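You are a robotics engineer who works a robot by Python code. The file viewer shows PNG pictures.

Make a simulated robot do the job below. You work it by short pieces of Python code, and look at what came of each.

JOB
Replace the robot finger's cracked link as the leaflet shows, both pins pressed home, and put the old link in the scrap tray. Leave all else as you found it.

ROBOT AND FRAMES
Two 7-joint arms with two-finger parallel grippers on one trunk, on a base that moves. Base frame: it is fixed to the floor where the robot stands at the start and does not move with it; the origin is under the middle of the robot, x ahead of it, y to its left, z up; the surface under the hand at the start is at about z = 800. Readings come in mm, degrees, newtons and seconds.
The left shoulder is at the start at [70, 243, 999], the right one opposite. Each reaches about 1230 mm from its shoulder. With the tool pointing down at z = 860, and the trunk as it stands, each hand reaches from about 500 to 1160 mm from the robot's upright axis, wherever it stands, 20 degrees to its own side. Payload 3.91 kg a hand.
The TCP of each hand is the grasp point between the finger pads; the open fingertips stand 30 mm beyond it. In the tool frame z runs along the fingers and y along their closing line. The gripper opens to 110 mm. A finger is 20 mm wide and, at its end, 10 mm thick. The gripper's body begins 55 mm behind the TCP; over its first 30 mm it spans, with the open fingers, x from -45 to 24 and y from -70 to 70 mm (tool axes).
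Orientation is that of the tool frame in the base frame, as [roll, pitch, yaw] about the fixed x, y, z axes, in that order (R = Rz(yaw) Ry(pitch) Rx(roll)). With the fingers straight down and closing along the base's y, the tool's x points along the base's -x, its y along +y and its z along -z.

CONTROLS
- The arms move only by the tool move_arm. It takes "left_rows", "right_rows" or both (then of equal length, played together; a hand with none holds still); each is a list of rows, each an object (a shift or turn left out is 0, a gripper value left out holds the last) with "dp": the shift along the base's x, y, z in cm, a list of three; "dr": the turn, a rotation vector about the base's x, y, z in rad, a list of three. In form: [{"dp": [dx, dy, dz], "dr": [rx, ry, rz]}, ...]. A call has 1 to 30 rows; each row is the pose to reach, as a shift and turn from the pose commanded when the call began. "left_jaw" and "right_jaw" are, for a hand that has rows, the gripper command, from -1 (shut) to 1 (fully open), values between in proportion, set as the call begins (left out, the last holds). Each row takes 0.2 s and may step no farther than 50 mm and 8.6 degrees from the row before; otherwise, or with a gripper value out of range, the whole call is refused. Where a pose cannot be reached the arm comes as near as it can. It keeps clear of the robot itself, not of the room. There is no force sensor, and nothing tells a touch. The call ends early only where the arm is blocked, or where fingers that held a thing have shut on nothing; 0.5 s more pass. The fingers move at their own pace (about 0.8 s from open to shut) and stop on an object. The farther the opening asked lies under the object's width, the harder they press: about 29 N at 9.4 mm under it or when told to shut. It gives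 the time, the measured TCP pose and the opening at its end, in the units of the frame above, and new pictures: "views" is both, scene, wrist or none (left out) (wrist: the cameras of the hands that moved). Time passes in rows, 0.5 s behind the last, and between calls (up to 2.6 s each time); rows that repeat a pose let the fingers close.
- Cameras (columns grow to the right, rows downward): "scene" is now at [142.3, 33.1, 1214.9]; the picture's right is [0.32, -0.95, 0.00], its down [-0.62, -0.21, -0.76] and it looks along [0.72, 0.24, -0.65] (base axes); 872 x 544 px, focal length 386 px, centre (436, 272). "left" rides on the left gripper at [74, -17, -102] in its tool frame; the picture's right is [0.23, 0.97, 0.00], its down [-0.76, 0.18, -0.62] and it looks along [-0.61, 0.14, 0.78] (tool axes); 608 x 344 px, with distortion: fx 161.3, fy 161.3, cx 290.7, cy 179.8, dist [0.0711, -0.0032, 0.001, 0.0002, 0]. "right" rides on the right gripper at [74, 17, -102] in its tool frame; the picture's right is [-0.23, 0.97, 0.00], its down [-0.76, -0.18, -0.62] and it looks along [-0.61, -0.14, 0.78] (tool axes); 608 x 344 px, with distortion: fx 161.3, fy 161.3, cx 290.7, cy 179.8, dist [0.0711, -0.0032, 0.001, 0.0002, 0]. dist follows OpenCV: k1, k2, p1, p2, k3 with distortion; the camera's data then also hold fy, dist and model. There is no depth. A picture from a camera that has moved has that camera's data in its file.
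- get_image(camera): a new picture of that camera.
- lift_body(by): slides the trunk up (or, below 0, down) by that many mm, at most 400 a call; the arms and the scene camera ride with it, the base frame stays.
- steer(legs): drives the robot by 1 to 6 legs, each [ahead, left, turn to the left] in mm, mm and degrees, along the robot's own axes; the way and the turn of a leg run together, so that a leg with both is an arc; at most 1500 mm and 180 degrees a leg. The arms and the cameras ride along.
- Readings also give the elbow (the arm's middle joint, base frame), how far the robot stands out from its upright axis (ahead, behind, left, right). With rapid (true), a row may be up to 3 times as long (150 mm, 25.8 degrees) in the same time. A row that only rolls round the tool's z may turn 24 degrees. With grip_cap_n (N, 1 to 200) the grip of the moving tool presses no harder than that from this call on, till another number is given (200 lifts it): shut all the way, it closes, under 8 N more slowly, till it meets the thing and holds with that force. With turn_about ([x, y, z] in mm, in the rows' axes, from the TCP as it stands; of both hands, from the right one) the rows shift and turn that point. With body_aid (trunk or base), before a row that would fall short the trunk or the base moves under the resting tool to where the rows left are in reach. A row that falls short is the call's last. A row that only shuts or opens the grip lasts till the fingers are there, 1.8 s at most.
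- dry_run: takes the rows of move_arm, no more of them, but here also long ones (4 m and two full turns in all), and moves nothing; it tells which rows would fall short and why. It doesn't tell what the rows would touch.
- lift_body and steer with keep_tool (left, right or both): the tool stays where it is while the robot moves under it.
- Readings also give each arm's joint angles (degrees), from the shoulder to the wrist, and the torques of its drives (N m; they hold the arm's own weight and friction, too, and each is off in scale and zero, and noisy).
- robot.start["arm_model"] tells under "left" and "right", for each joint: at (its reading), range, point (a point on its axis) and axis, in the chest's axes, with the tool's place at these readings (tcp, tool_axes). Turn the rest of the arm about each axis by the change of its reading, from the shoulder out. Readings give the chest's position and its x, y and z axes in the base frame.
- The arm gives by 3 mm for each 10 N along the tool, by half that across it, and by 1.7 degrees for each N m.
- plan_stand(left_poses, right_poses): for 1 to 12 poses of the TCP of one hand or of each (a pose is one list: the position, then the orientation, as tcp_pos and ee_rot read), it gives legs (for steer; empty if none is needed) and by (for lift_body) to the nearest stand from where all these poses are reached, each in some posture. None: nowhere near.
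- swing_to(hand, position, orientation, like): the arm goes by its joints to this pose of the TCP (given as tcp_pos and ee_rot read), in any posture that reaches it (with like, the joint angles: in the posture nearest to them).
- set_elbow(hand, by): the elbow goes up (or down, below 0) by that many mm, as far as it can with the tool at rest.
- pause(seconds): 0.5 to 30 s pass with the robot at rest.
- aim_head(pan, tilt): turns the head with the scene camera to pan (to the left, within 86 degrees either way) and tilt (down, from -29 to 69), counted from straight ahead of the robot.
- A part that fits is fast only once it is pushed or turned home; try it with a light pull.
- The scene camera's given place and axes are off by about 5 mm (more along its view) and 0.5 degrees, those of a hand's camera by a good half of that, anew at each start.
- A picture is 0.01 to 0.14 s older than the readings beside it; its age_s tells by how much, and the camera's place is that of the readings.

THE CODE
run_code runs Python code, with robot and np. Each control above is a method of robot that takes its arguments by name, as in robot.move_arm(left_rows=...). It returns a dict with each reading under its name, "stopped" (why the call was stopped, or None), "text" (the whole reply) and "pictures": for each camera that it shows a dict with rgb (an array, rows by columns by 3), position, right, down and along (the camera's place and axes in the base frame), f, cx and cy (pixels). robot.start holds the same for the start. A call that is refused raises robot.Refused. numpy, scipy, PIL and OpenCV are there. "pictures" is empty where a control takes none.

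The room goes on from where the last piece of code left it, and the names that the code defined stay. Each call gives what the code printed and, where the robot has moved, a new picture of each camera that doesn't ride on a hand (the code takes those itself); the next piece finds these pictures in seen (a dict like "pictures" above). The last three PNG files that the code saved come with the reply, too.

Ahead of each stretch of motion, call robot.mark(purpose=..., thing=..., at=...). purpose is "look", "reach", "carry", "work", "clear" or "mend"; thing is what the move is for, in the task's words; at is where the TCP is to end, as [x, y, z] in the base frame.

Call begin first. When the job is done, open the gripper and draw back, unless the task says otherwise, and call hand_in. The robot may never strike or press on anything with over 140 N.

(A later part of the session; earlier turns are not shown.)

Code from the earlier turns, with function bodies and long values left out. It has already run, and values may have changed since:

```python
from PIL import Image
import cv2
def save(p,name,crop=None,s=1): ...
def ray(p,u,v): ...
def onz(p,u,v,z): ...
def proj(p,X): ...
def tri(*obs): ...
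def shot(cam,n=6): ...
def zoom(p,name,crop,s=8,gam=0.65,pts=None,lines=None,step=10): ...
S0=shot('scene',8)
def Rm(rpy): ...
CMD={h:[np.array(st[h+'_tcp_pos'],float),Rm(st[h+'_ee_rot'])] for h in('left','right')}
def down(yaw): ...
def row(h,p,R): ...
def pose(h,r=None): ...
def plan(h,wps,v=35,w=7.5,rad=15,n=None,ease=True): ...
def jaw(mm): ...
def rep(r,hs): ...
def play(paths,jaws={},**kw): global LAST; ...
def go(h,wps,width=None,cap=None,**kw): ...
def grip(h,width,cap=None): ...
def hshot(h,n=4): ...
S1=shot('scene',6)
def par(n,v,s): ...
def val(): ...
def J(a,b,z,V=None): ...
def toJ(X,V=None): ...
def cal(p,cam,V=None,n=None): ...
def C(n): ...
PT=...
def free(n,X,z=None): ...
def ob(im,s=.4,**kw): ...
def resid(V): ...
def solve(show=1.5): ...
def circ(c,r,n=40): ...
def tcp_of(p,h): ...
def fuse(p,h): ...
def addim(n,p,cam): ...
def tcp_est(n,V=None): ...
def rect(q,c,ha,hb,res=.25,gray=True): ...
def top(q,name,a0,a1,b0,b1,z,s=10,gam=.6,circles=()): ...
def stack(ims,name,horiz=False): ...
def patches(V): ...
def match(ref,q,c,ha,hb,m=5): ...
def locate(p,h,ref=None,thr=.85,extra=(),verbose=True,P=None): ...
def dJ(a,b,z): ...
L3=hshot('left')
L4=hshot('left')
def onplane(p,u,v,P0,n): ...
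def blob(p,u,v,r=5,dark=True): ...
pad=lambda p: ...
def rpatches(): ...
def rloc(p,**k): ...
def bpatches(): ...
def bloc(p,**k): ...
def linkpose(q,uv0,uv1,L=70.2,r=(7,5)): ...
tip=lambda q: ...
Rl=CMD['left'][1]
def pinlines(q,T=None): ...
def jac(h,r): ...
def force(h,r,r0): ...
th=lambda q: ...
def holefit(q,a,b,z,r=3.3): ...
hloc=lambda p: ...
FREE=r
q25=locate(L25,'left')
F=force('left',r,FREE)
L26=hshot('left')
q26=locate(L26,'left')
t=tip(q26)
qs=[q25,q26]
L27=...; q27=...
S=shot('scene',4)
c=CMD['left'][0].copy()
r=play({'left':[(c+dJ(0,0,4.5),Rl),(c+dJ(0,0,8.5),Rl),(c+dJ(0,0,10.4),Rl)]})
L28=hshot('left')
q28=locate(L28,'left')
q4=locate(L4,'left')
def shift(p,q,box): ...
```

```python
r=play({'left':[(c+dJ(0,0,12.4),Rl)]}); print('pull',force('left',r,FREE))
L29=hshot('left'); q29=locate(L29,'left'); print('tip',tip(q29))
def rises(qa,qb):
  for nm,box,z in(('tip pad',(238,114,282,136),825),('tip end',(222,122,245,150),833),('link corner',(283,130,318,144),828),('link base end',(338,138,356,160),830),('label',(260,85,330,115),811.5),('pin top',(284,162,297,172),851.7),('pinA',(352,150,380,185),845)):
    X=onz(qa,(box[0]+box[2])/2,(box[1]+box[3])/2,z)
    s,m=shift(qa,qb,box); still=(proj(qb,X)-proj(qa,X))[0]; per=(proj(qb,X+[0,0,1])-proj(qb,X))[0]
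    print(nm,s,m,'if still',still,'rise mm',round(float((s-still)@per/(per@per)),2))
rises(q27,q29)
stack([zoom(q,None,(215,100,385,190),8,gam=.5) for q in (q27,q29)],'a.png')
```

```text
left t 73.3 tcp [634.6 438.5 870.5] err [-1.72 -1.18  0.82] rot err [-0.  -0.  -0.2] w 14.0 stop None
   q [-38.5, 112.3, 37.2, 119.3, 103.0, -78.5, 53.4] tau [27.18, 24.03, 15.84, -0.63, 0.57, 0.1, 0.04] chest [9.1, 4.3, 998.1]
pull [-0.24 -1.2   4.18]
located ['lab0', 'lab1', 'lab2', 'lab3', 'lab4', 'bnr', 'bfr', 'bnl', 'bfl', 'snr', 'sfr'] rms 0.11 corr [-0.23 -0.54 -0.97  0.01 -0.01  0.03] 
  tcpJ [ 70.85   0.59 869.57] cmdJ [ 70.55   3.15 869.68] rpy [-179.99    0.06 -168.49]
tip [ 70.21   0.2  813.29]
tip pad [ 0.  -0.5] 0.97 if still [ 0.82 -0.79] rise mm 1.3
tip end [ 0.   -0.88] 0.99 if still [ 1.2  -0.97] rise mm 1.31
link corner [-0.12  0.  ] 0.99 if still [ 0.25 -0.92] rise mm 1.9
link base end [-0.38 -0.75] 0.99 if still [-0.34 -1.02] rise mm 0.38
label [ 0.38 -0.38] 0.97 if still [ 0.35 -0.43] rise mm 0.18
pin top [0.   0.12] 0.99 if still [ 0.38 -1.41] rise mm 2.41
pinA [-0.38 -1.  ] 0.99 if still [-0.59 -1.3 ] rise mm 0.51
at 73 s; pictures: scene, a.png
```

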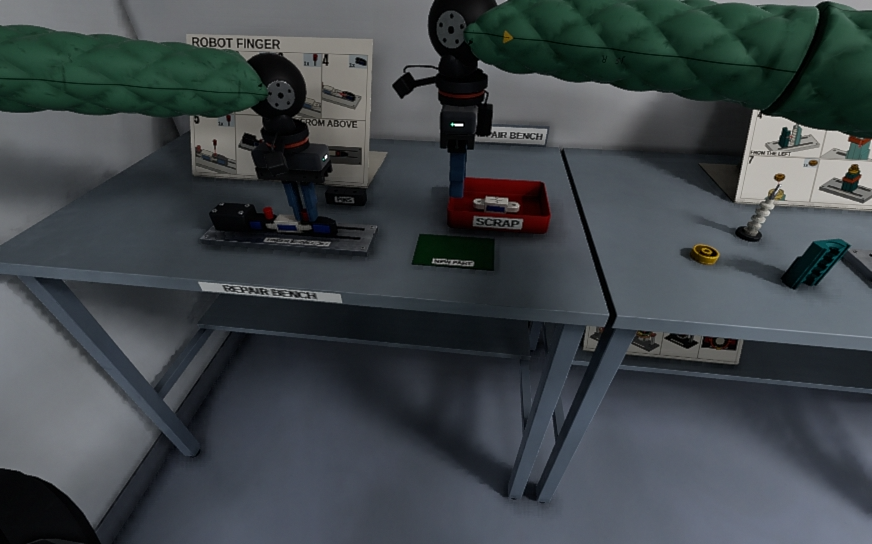

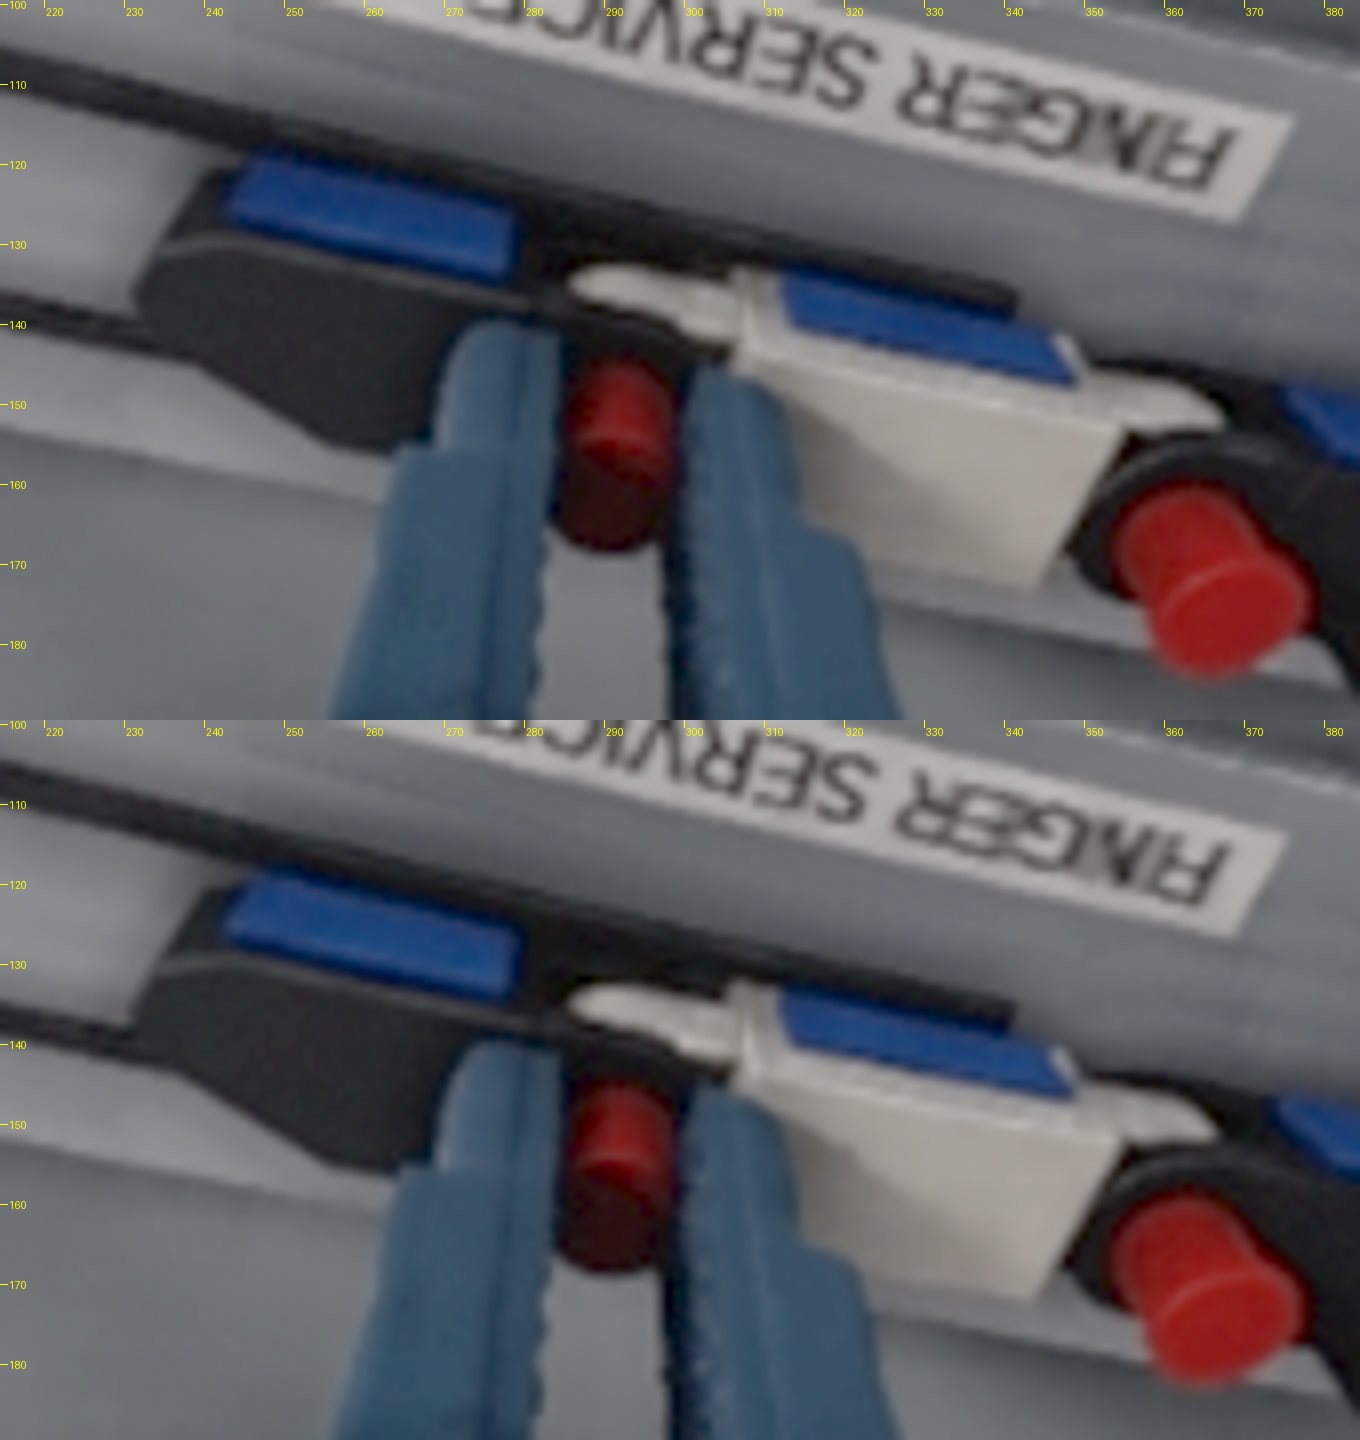

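```python
r=play({'left':[(c+dJ(0,0,7),Rl),(c+dJ(0,0,2),Rl)]}); print('push',force('left',r,FREE))
robot.mark(purpose='clear',thing='pin of the fingertip',at=list(J(-150,-20,965)))
r=play({'left':[(c+dJ(0,0,7.5),Rl)]},{'left':36})
L30=hshot('left'); q30=locate(L30,'left'); q3=locate(L3,'left')
ln=[circ(J(70,0,851.7),7.7),circ(J(0,0,851.7),7.7)]
stack([zoom(q,None,(215,100,385,190),8,gam=.5,lines=ln) for q in (q3,q30)],'a.png')
```

```text
left t 74.0 tcp [633.6 439.5 866.5] err [-2.72 -0.18  7.22] rot err [ 0.26 -0.25 -0.3 ] w 14.0 stop None
   q [-38.8, 112.4, 36.9, 119.4, 102.6, -78.0, 53.5] tau [19.99, 22.49, 10.64, 1.08, 0.55, 0.54, -0.01] chest [9.5, 3.8, 998.7]
push [ 1.34 -2.57 -8.55]
left t 74.7 tcp [634.1 439.4 867.9] err [-2.22 -0.28  3.12] rot err [ 0.14 -0.18 -0.3 ] w 36.1 stop None
   q [-38.5, 112.3, 36.9, 119.4, 102.8, -78.2, 53.4] tau [24.23, 22.34, 13.8, -0.32, 0.36, -0.08, 0.04] chest [9.2, 4.3, 998.7]
located ['lab0', 'lab1', 'lab2', 'lab3', 'lab4', 'bnr', 'bfr', 'bnl', 'bfl', 'snr', 'sfr'] rms 0.1 corr [-0.06 -0.26  0.01 -0.   -0.01  0.05] 
  tcpJ [ 70.84   0.66 868.02] cmdJ [ 70.55   3.15 864.78] rpy [ 179.92    0.19 -168.53]
located ['lab0', 'lab1', 'lab2', 'lab3', 'lab4', 'bnr', 'bfr', 'bnl', 'bfl', 'snr', 'sfr'] rms 0.09 corr [ 0.27 -0.13  0.51  0.03 -0.    0.  ] 
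  tcpJ [ 71.13   0.41 869.15] cmdJ [ 70.88   1.62 866.5 ] rpy [-179.94   -0.03 -168.48]
at 75 s; pictures: scene, a.png
```

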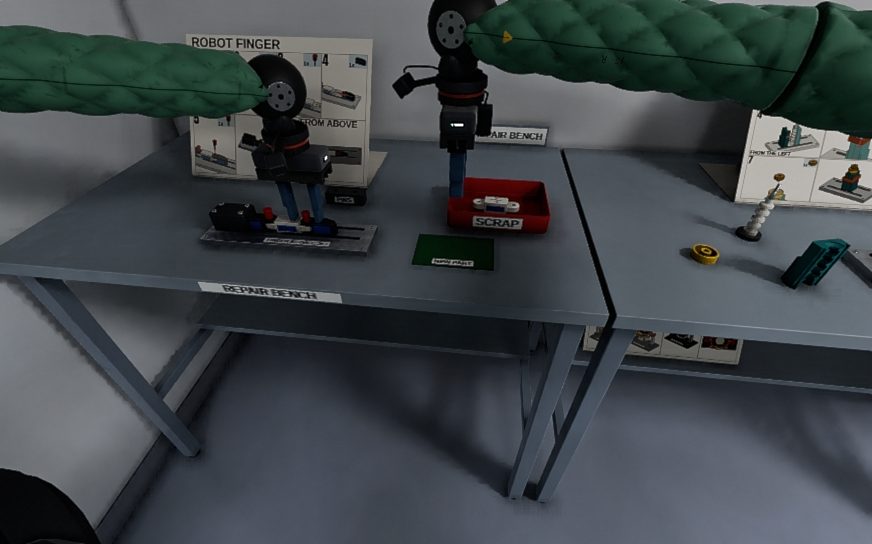

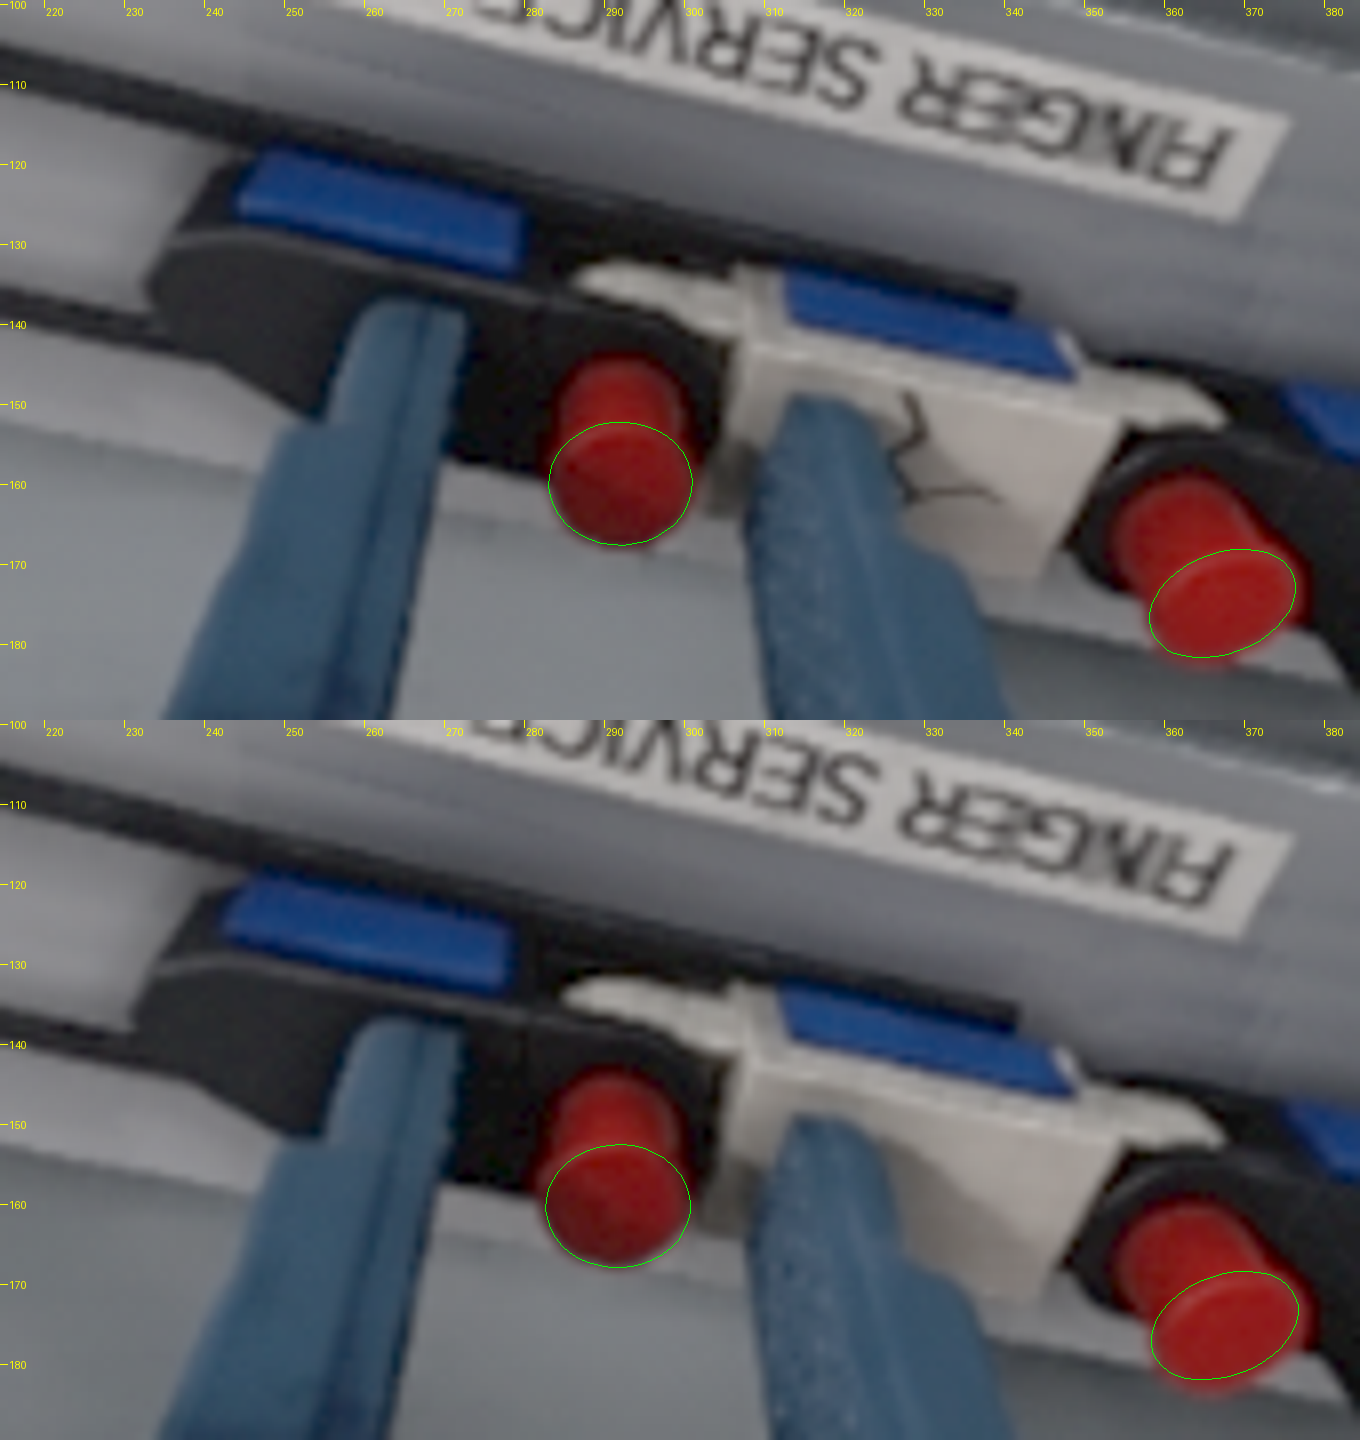

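```python
robot.mark(purpose='clear',thing='robot finger',at=list(J(10,-20,975)))
r=go('left',[(J(70.5,2,910),None),(J(10,-20,975),None)],width=80,v=30,rad=20)
SE=shot('scene',6); L31=hshot('left')
stack([zoom(p,None,(190,170,560,280),4) for p in(S0,SE)],'a.png')
zoom(L31,'b.png',(150,70,400,190),6)
d=np.abs(S0['rgb'].astype(int)-SE['rgb']).astype(np.uint8); save(np.clip(d.astype(int)*3,0,255).astype(np.uint8),'c.png',None,1.5)
```

```text
left t 76.4 tcp [599.6 493.8 976.4] err [-1.83 -0.52  1.4 ] rot err [ 0.02 -0.1  -0.2 ] w 80.1 stop None
   q [-27.0, 105.1, 39.2, 117.9, 106.8, -93.2, 48.2] tau [20.02, 28.62, 14.05, -1.06, 0.5, -0.07, 0.02] chest [8.3, 4.3, 998.4]
at 76 s; pictures: scene, a.png, b.png, c.png
```

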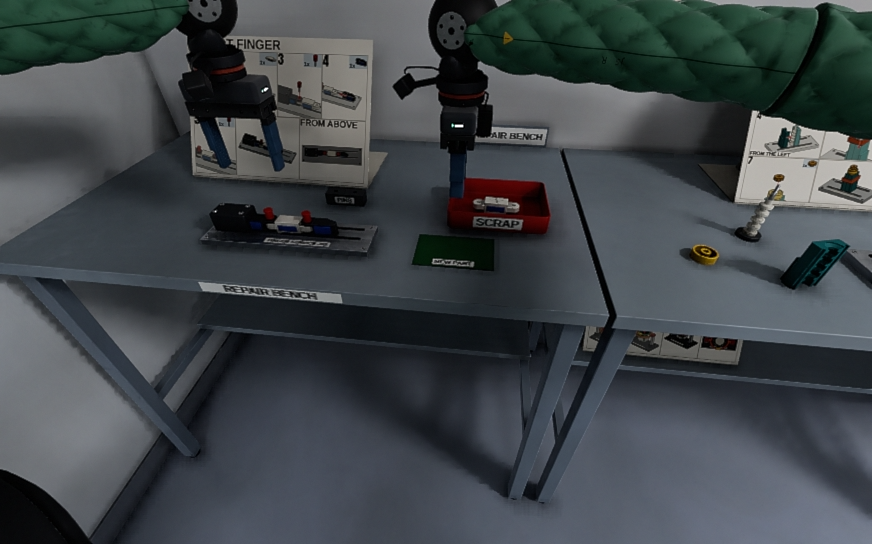

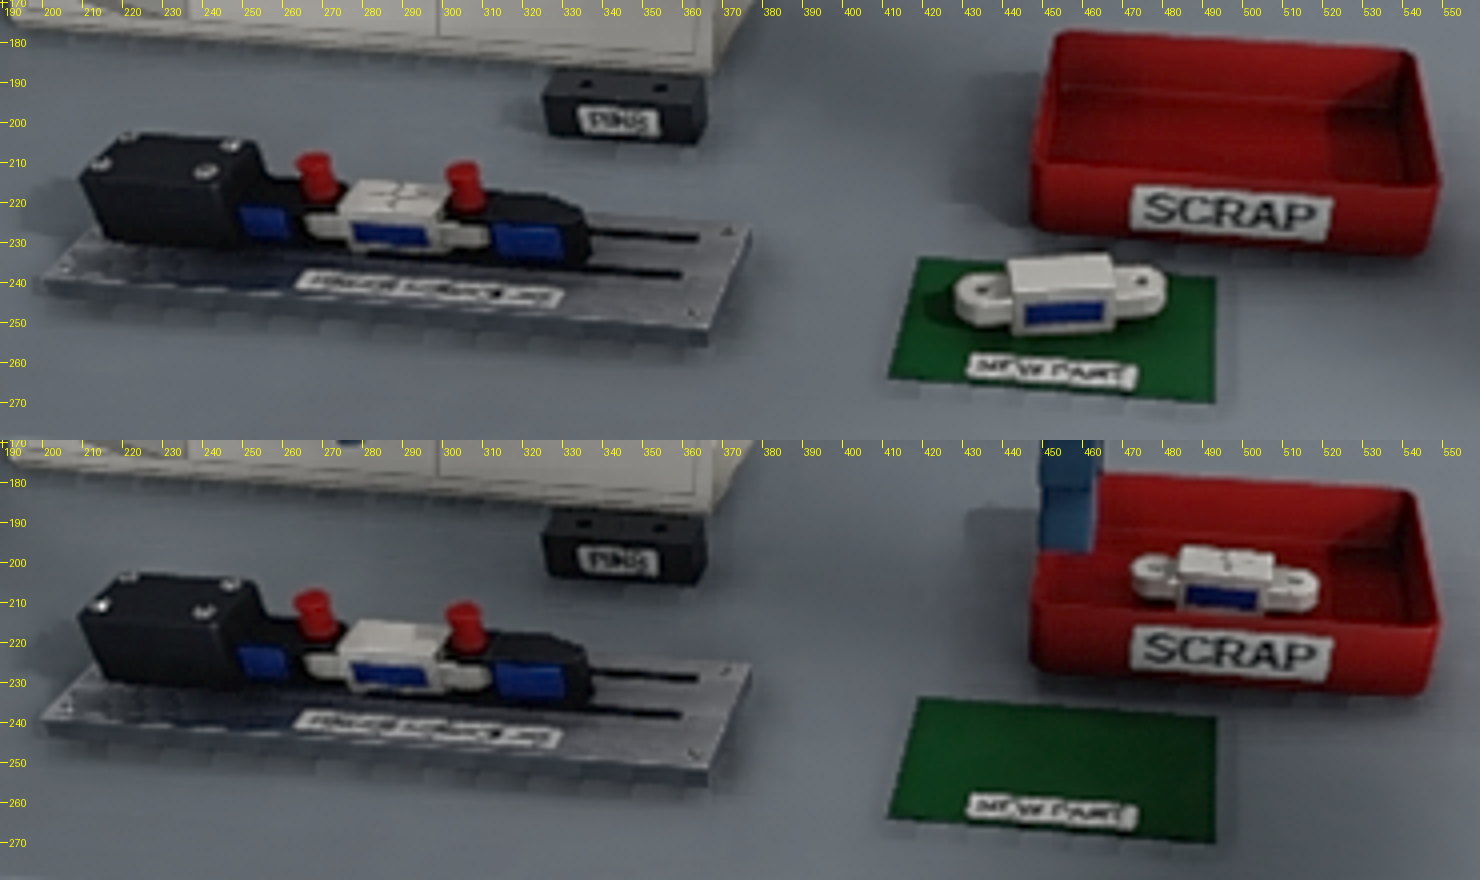

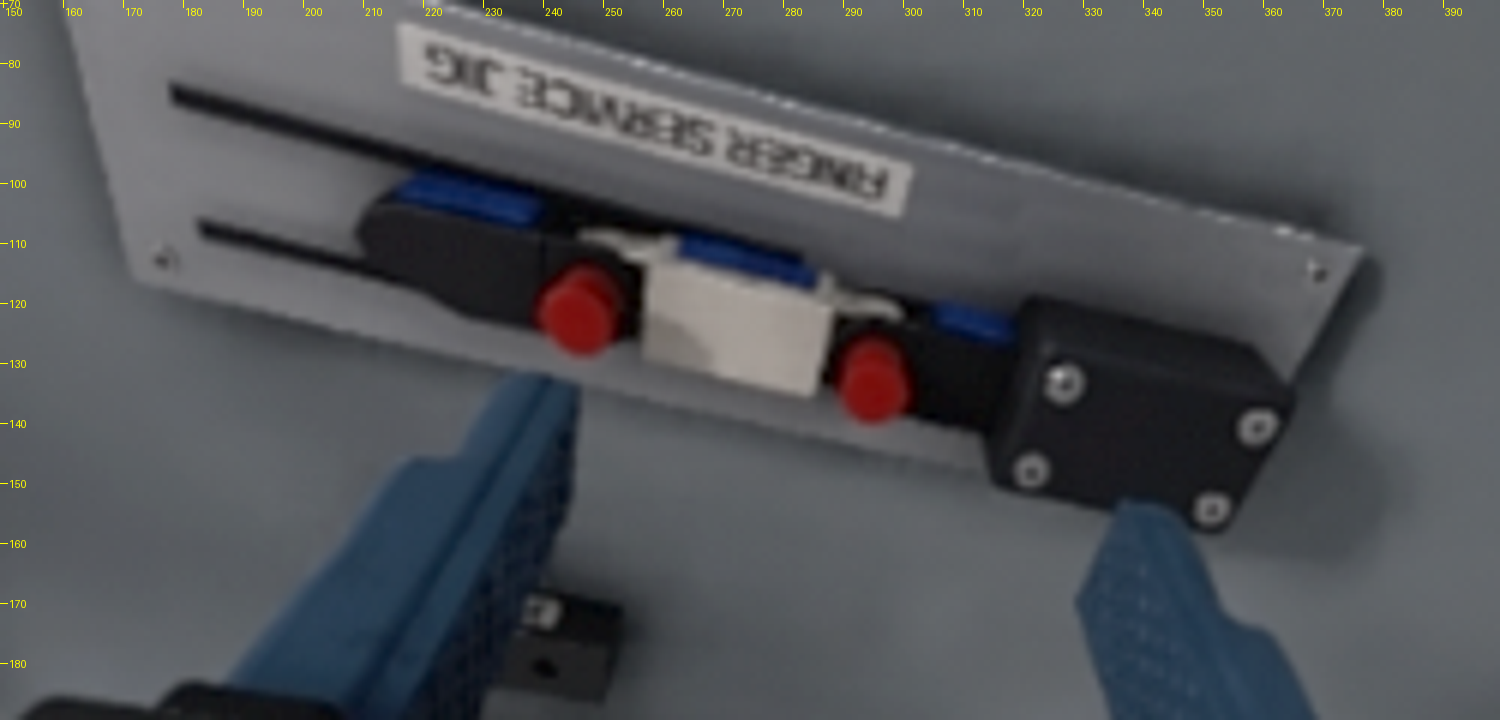

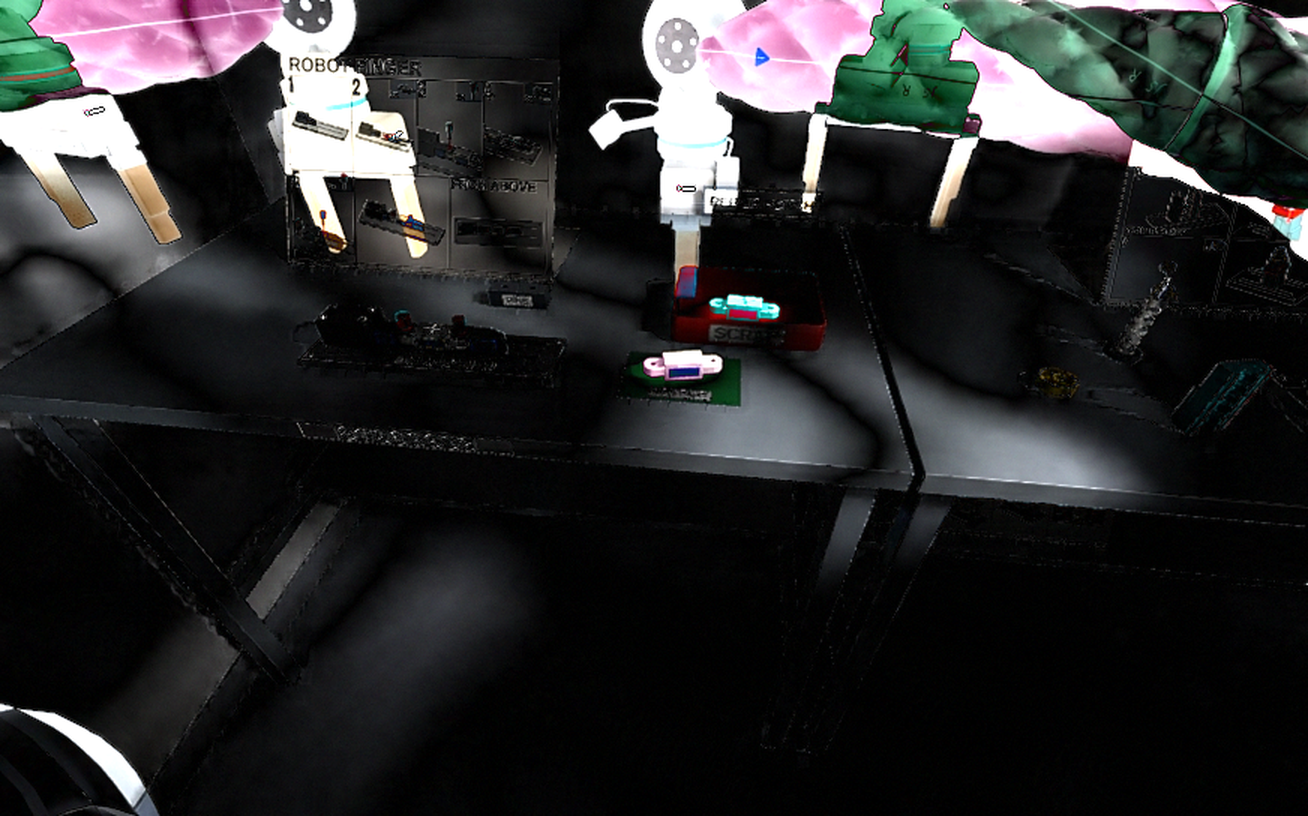

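```python
q31=locate(L31,'left')
SE=shot('scene',10)
stack([zoom(p,None,(235,198,325,236),16,gam=.6) for p in(S0,SE)],'a.png')
def lum(p):
    q=dict(p); y=p['rgb']@np.array([.299,.587,.114]); q['rgb']=np.repeat(np.clip(y*2.2,0,255)[...,None],3,2).astype(np.uint8); return q
ims=[zoom(lum(p),None,(256,202,282,226),14,gam=.8) for p in(S0,S1,S,SE)]
stack(ims,'b.png',True)
q2=C('L2')
rows=[]
for f in(lambda q:q,lum):
    ims=[top(f(q),None,-14,20,-20,14,851.7,7,circles=[(0,0,8)]) for q in(q3,q4,q27,q29,q30,q31)]
    stack(ims,'/tmp/t.jpg',True); rows.append(Image.open('/tmp/t.jpg').copy())
stack(rows,'c.png')
for nm,q in(('q4',q4),('q27',q27),('q28',q28),('q29',q29),('q30',q30)):
    out=[]
    for c_,ha,hb in((J(0,0,851.7),11,11),(PT['bnr'](val()),6,6)):
        uv,s=match(lum(q3),lum(q),c_,ha,hb); out.append((toJ(onz(q,*uv,c_[2]))-toJ(c_),round(s,2)))
    print(nm,out)
```

```text
located ['lab0', 'lab1', 'lab2', 'lab3', 'lab4', 'bnr', 'bfr', 'bnl', 'bfl', 'snr', 'sfr'] rms 0.08 corr [ 0.42 -1.11 -0.63 -0.02 -0.01 -0.02] 
  tcpJ [ 11.15 -21.46 976.22] cmdJ [ 10. -20. 975.] rpy [-179.86    0.12 -168.54]
q4 [(array([ 0.12, -0.19,  0.  ]), 0.97), (array([-0.01, -0.13,  0.  ]), 0.98)]
q27 [(array([-0.42, -0.08,  0.  ]), 0.96), (array([-0.07, -0.04,  0.  ]), 0.98)]
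q28 [(array([-0.51,  0.08,  0.  ]), 0.97), (array([ 0.02, -0.02,  0.  ]), 0.98)]
q29 [(array([-0.55,  0.18,  0.  ]), 0.97), (array([-0.02, -0.02,  0.  ]), 0.99)]
q30 [(array([-0.49, -0.03,  0.  ]), 0.98), (array([ 0.02, -0.08,  0.  ]), 0.99)]
at 76 s; pictures: a.png, b.png, c.png
```

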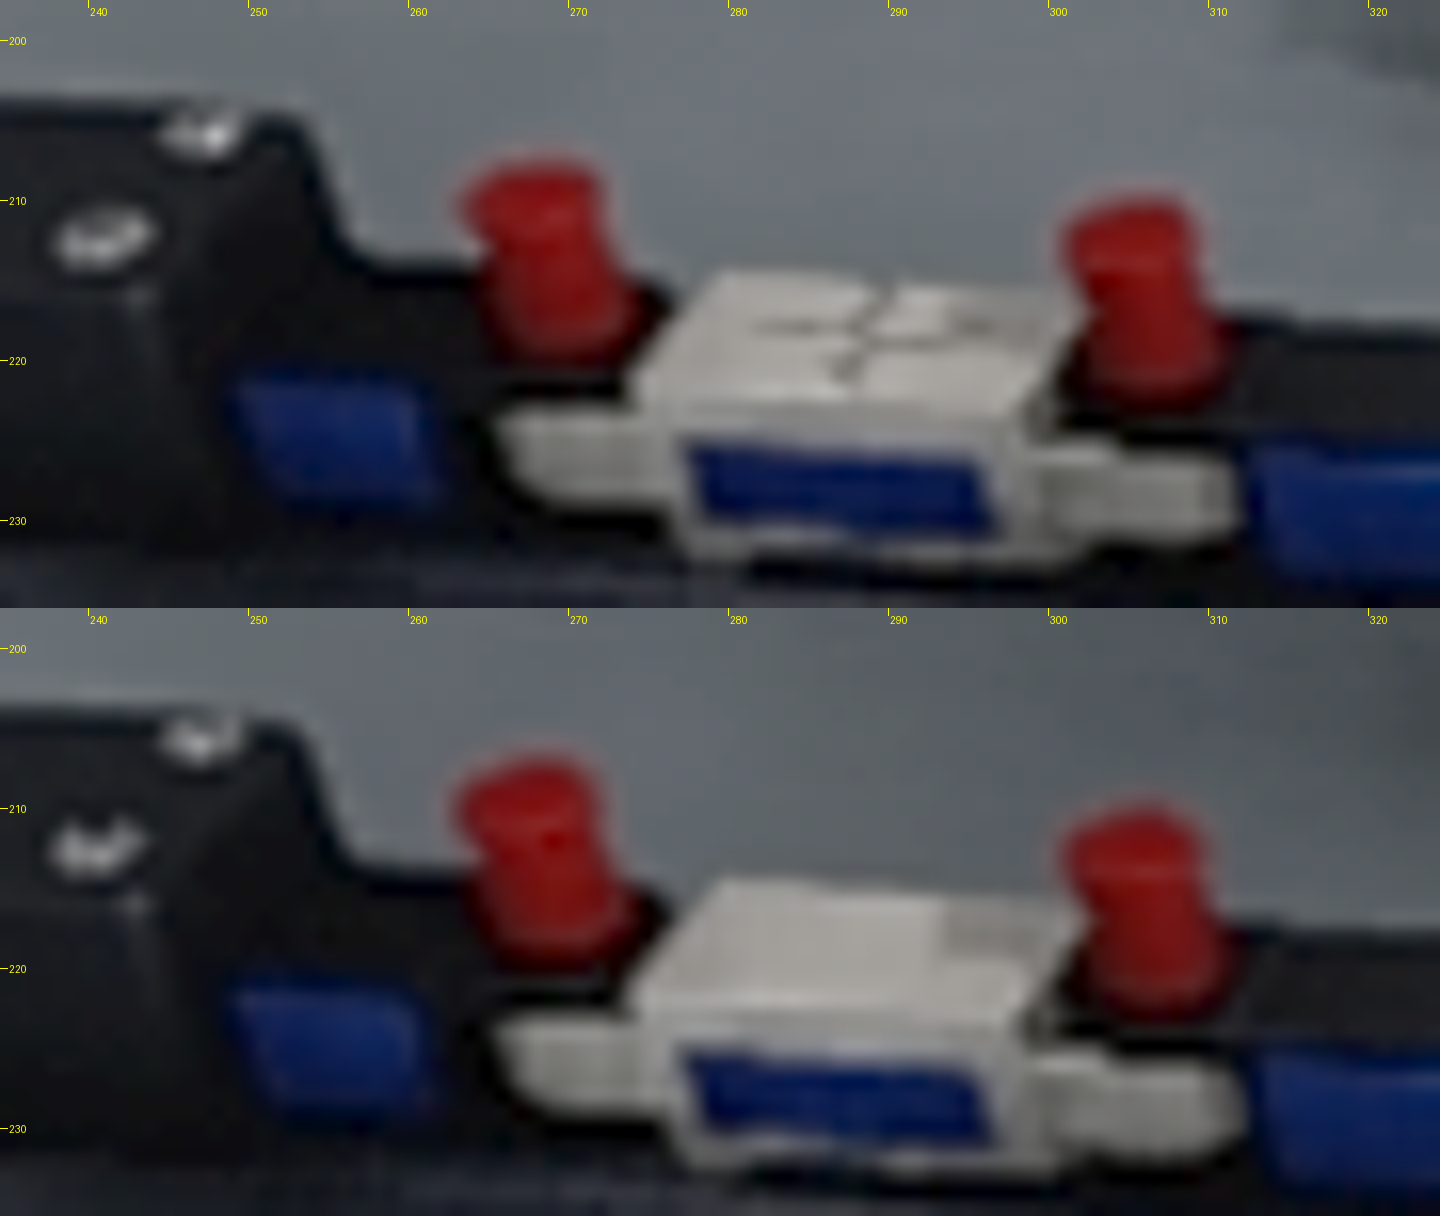

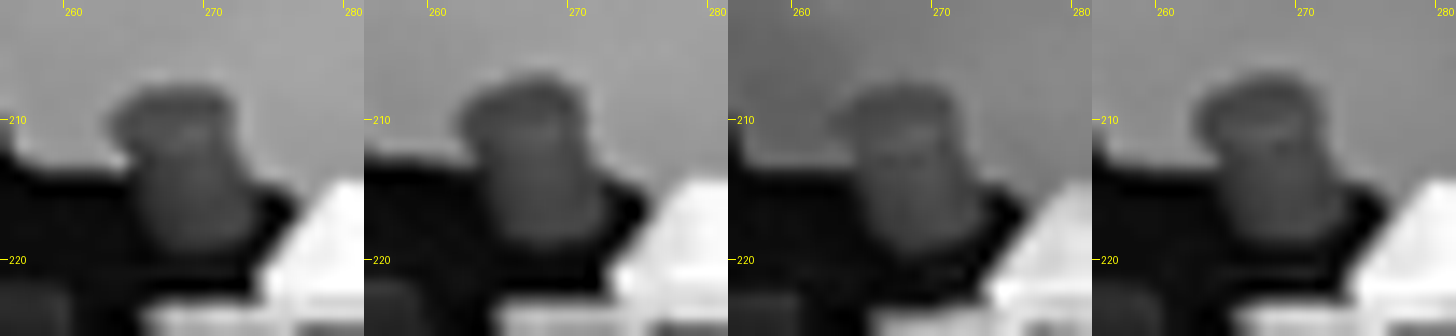

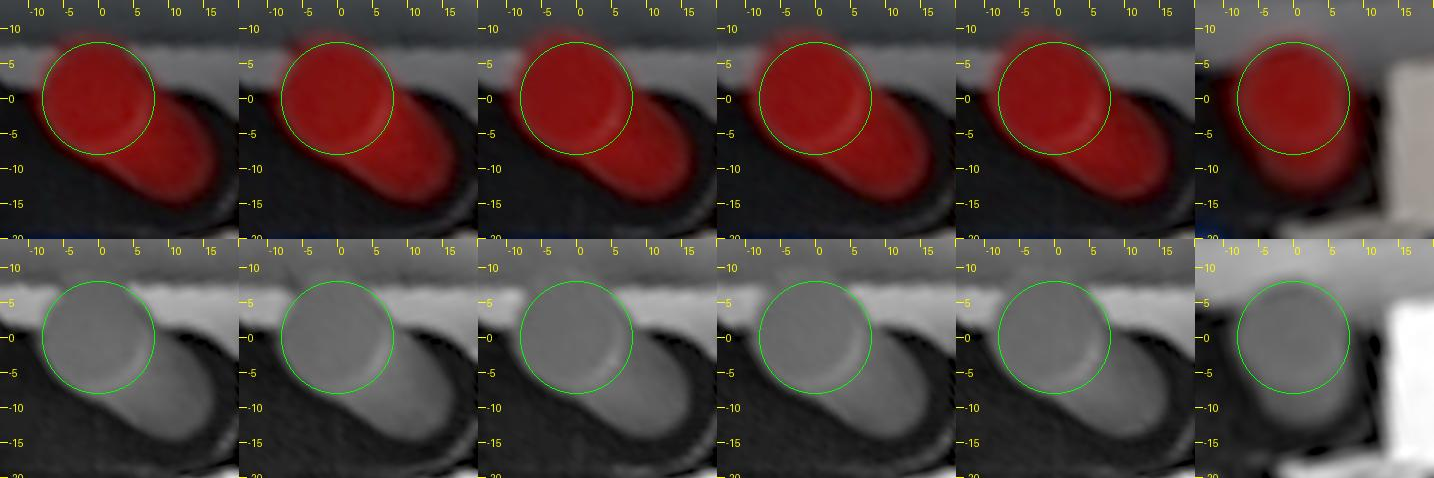

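Request:
hand_in()

```text
Handed in.
```

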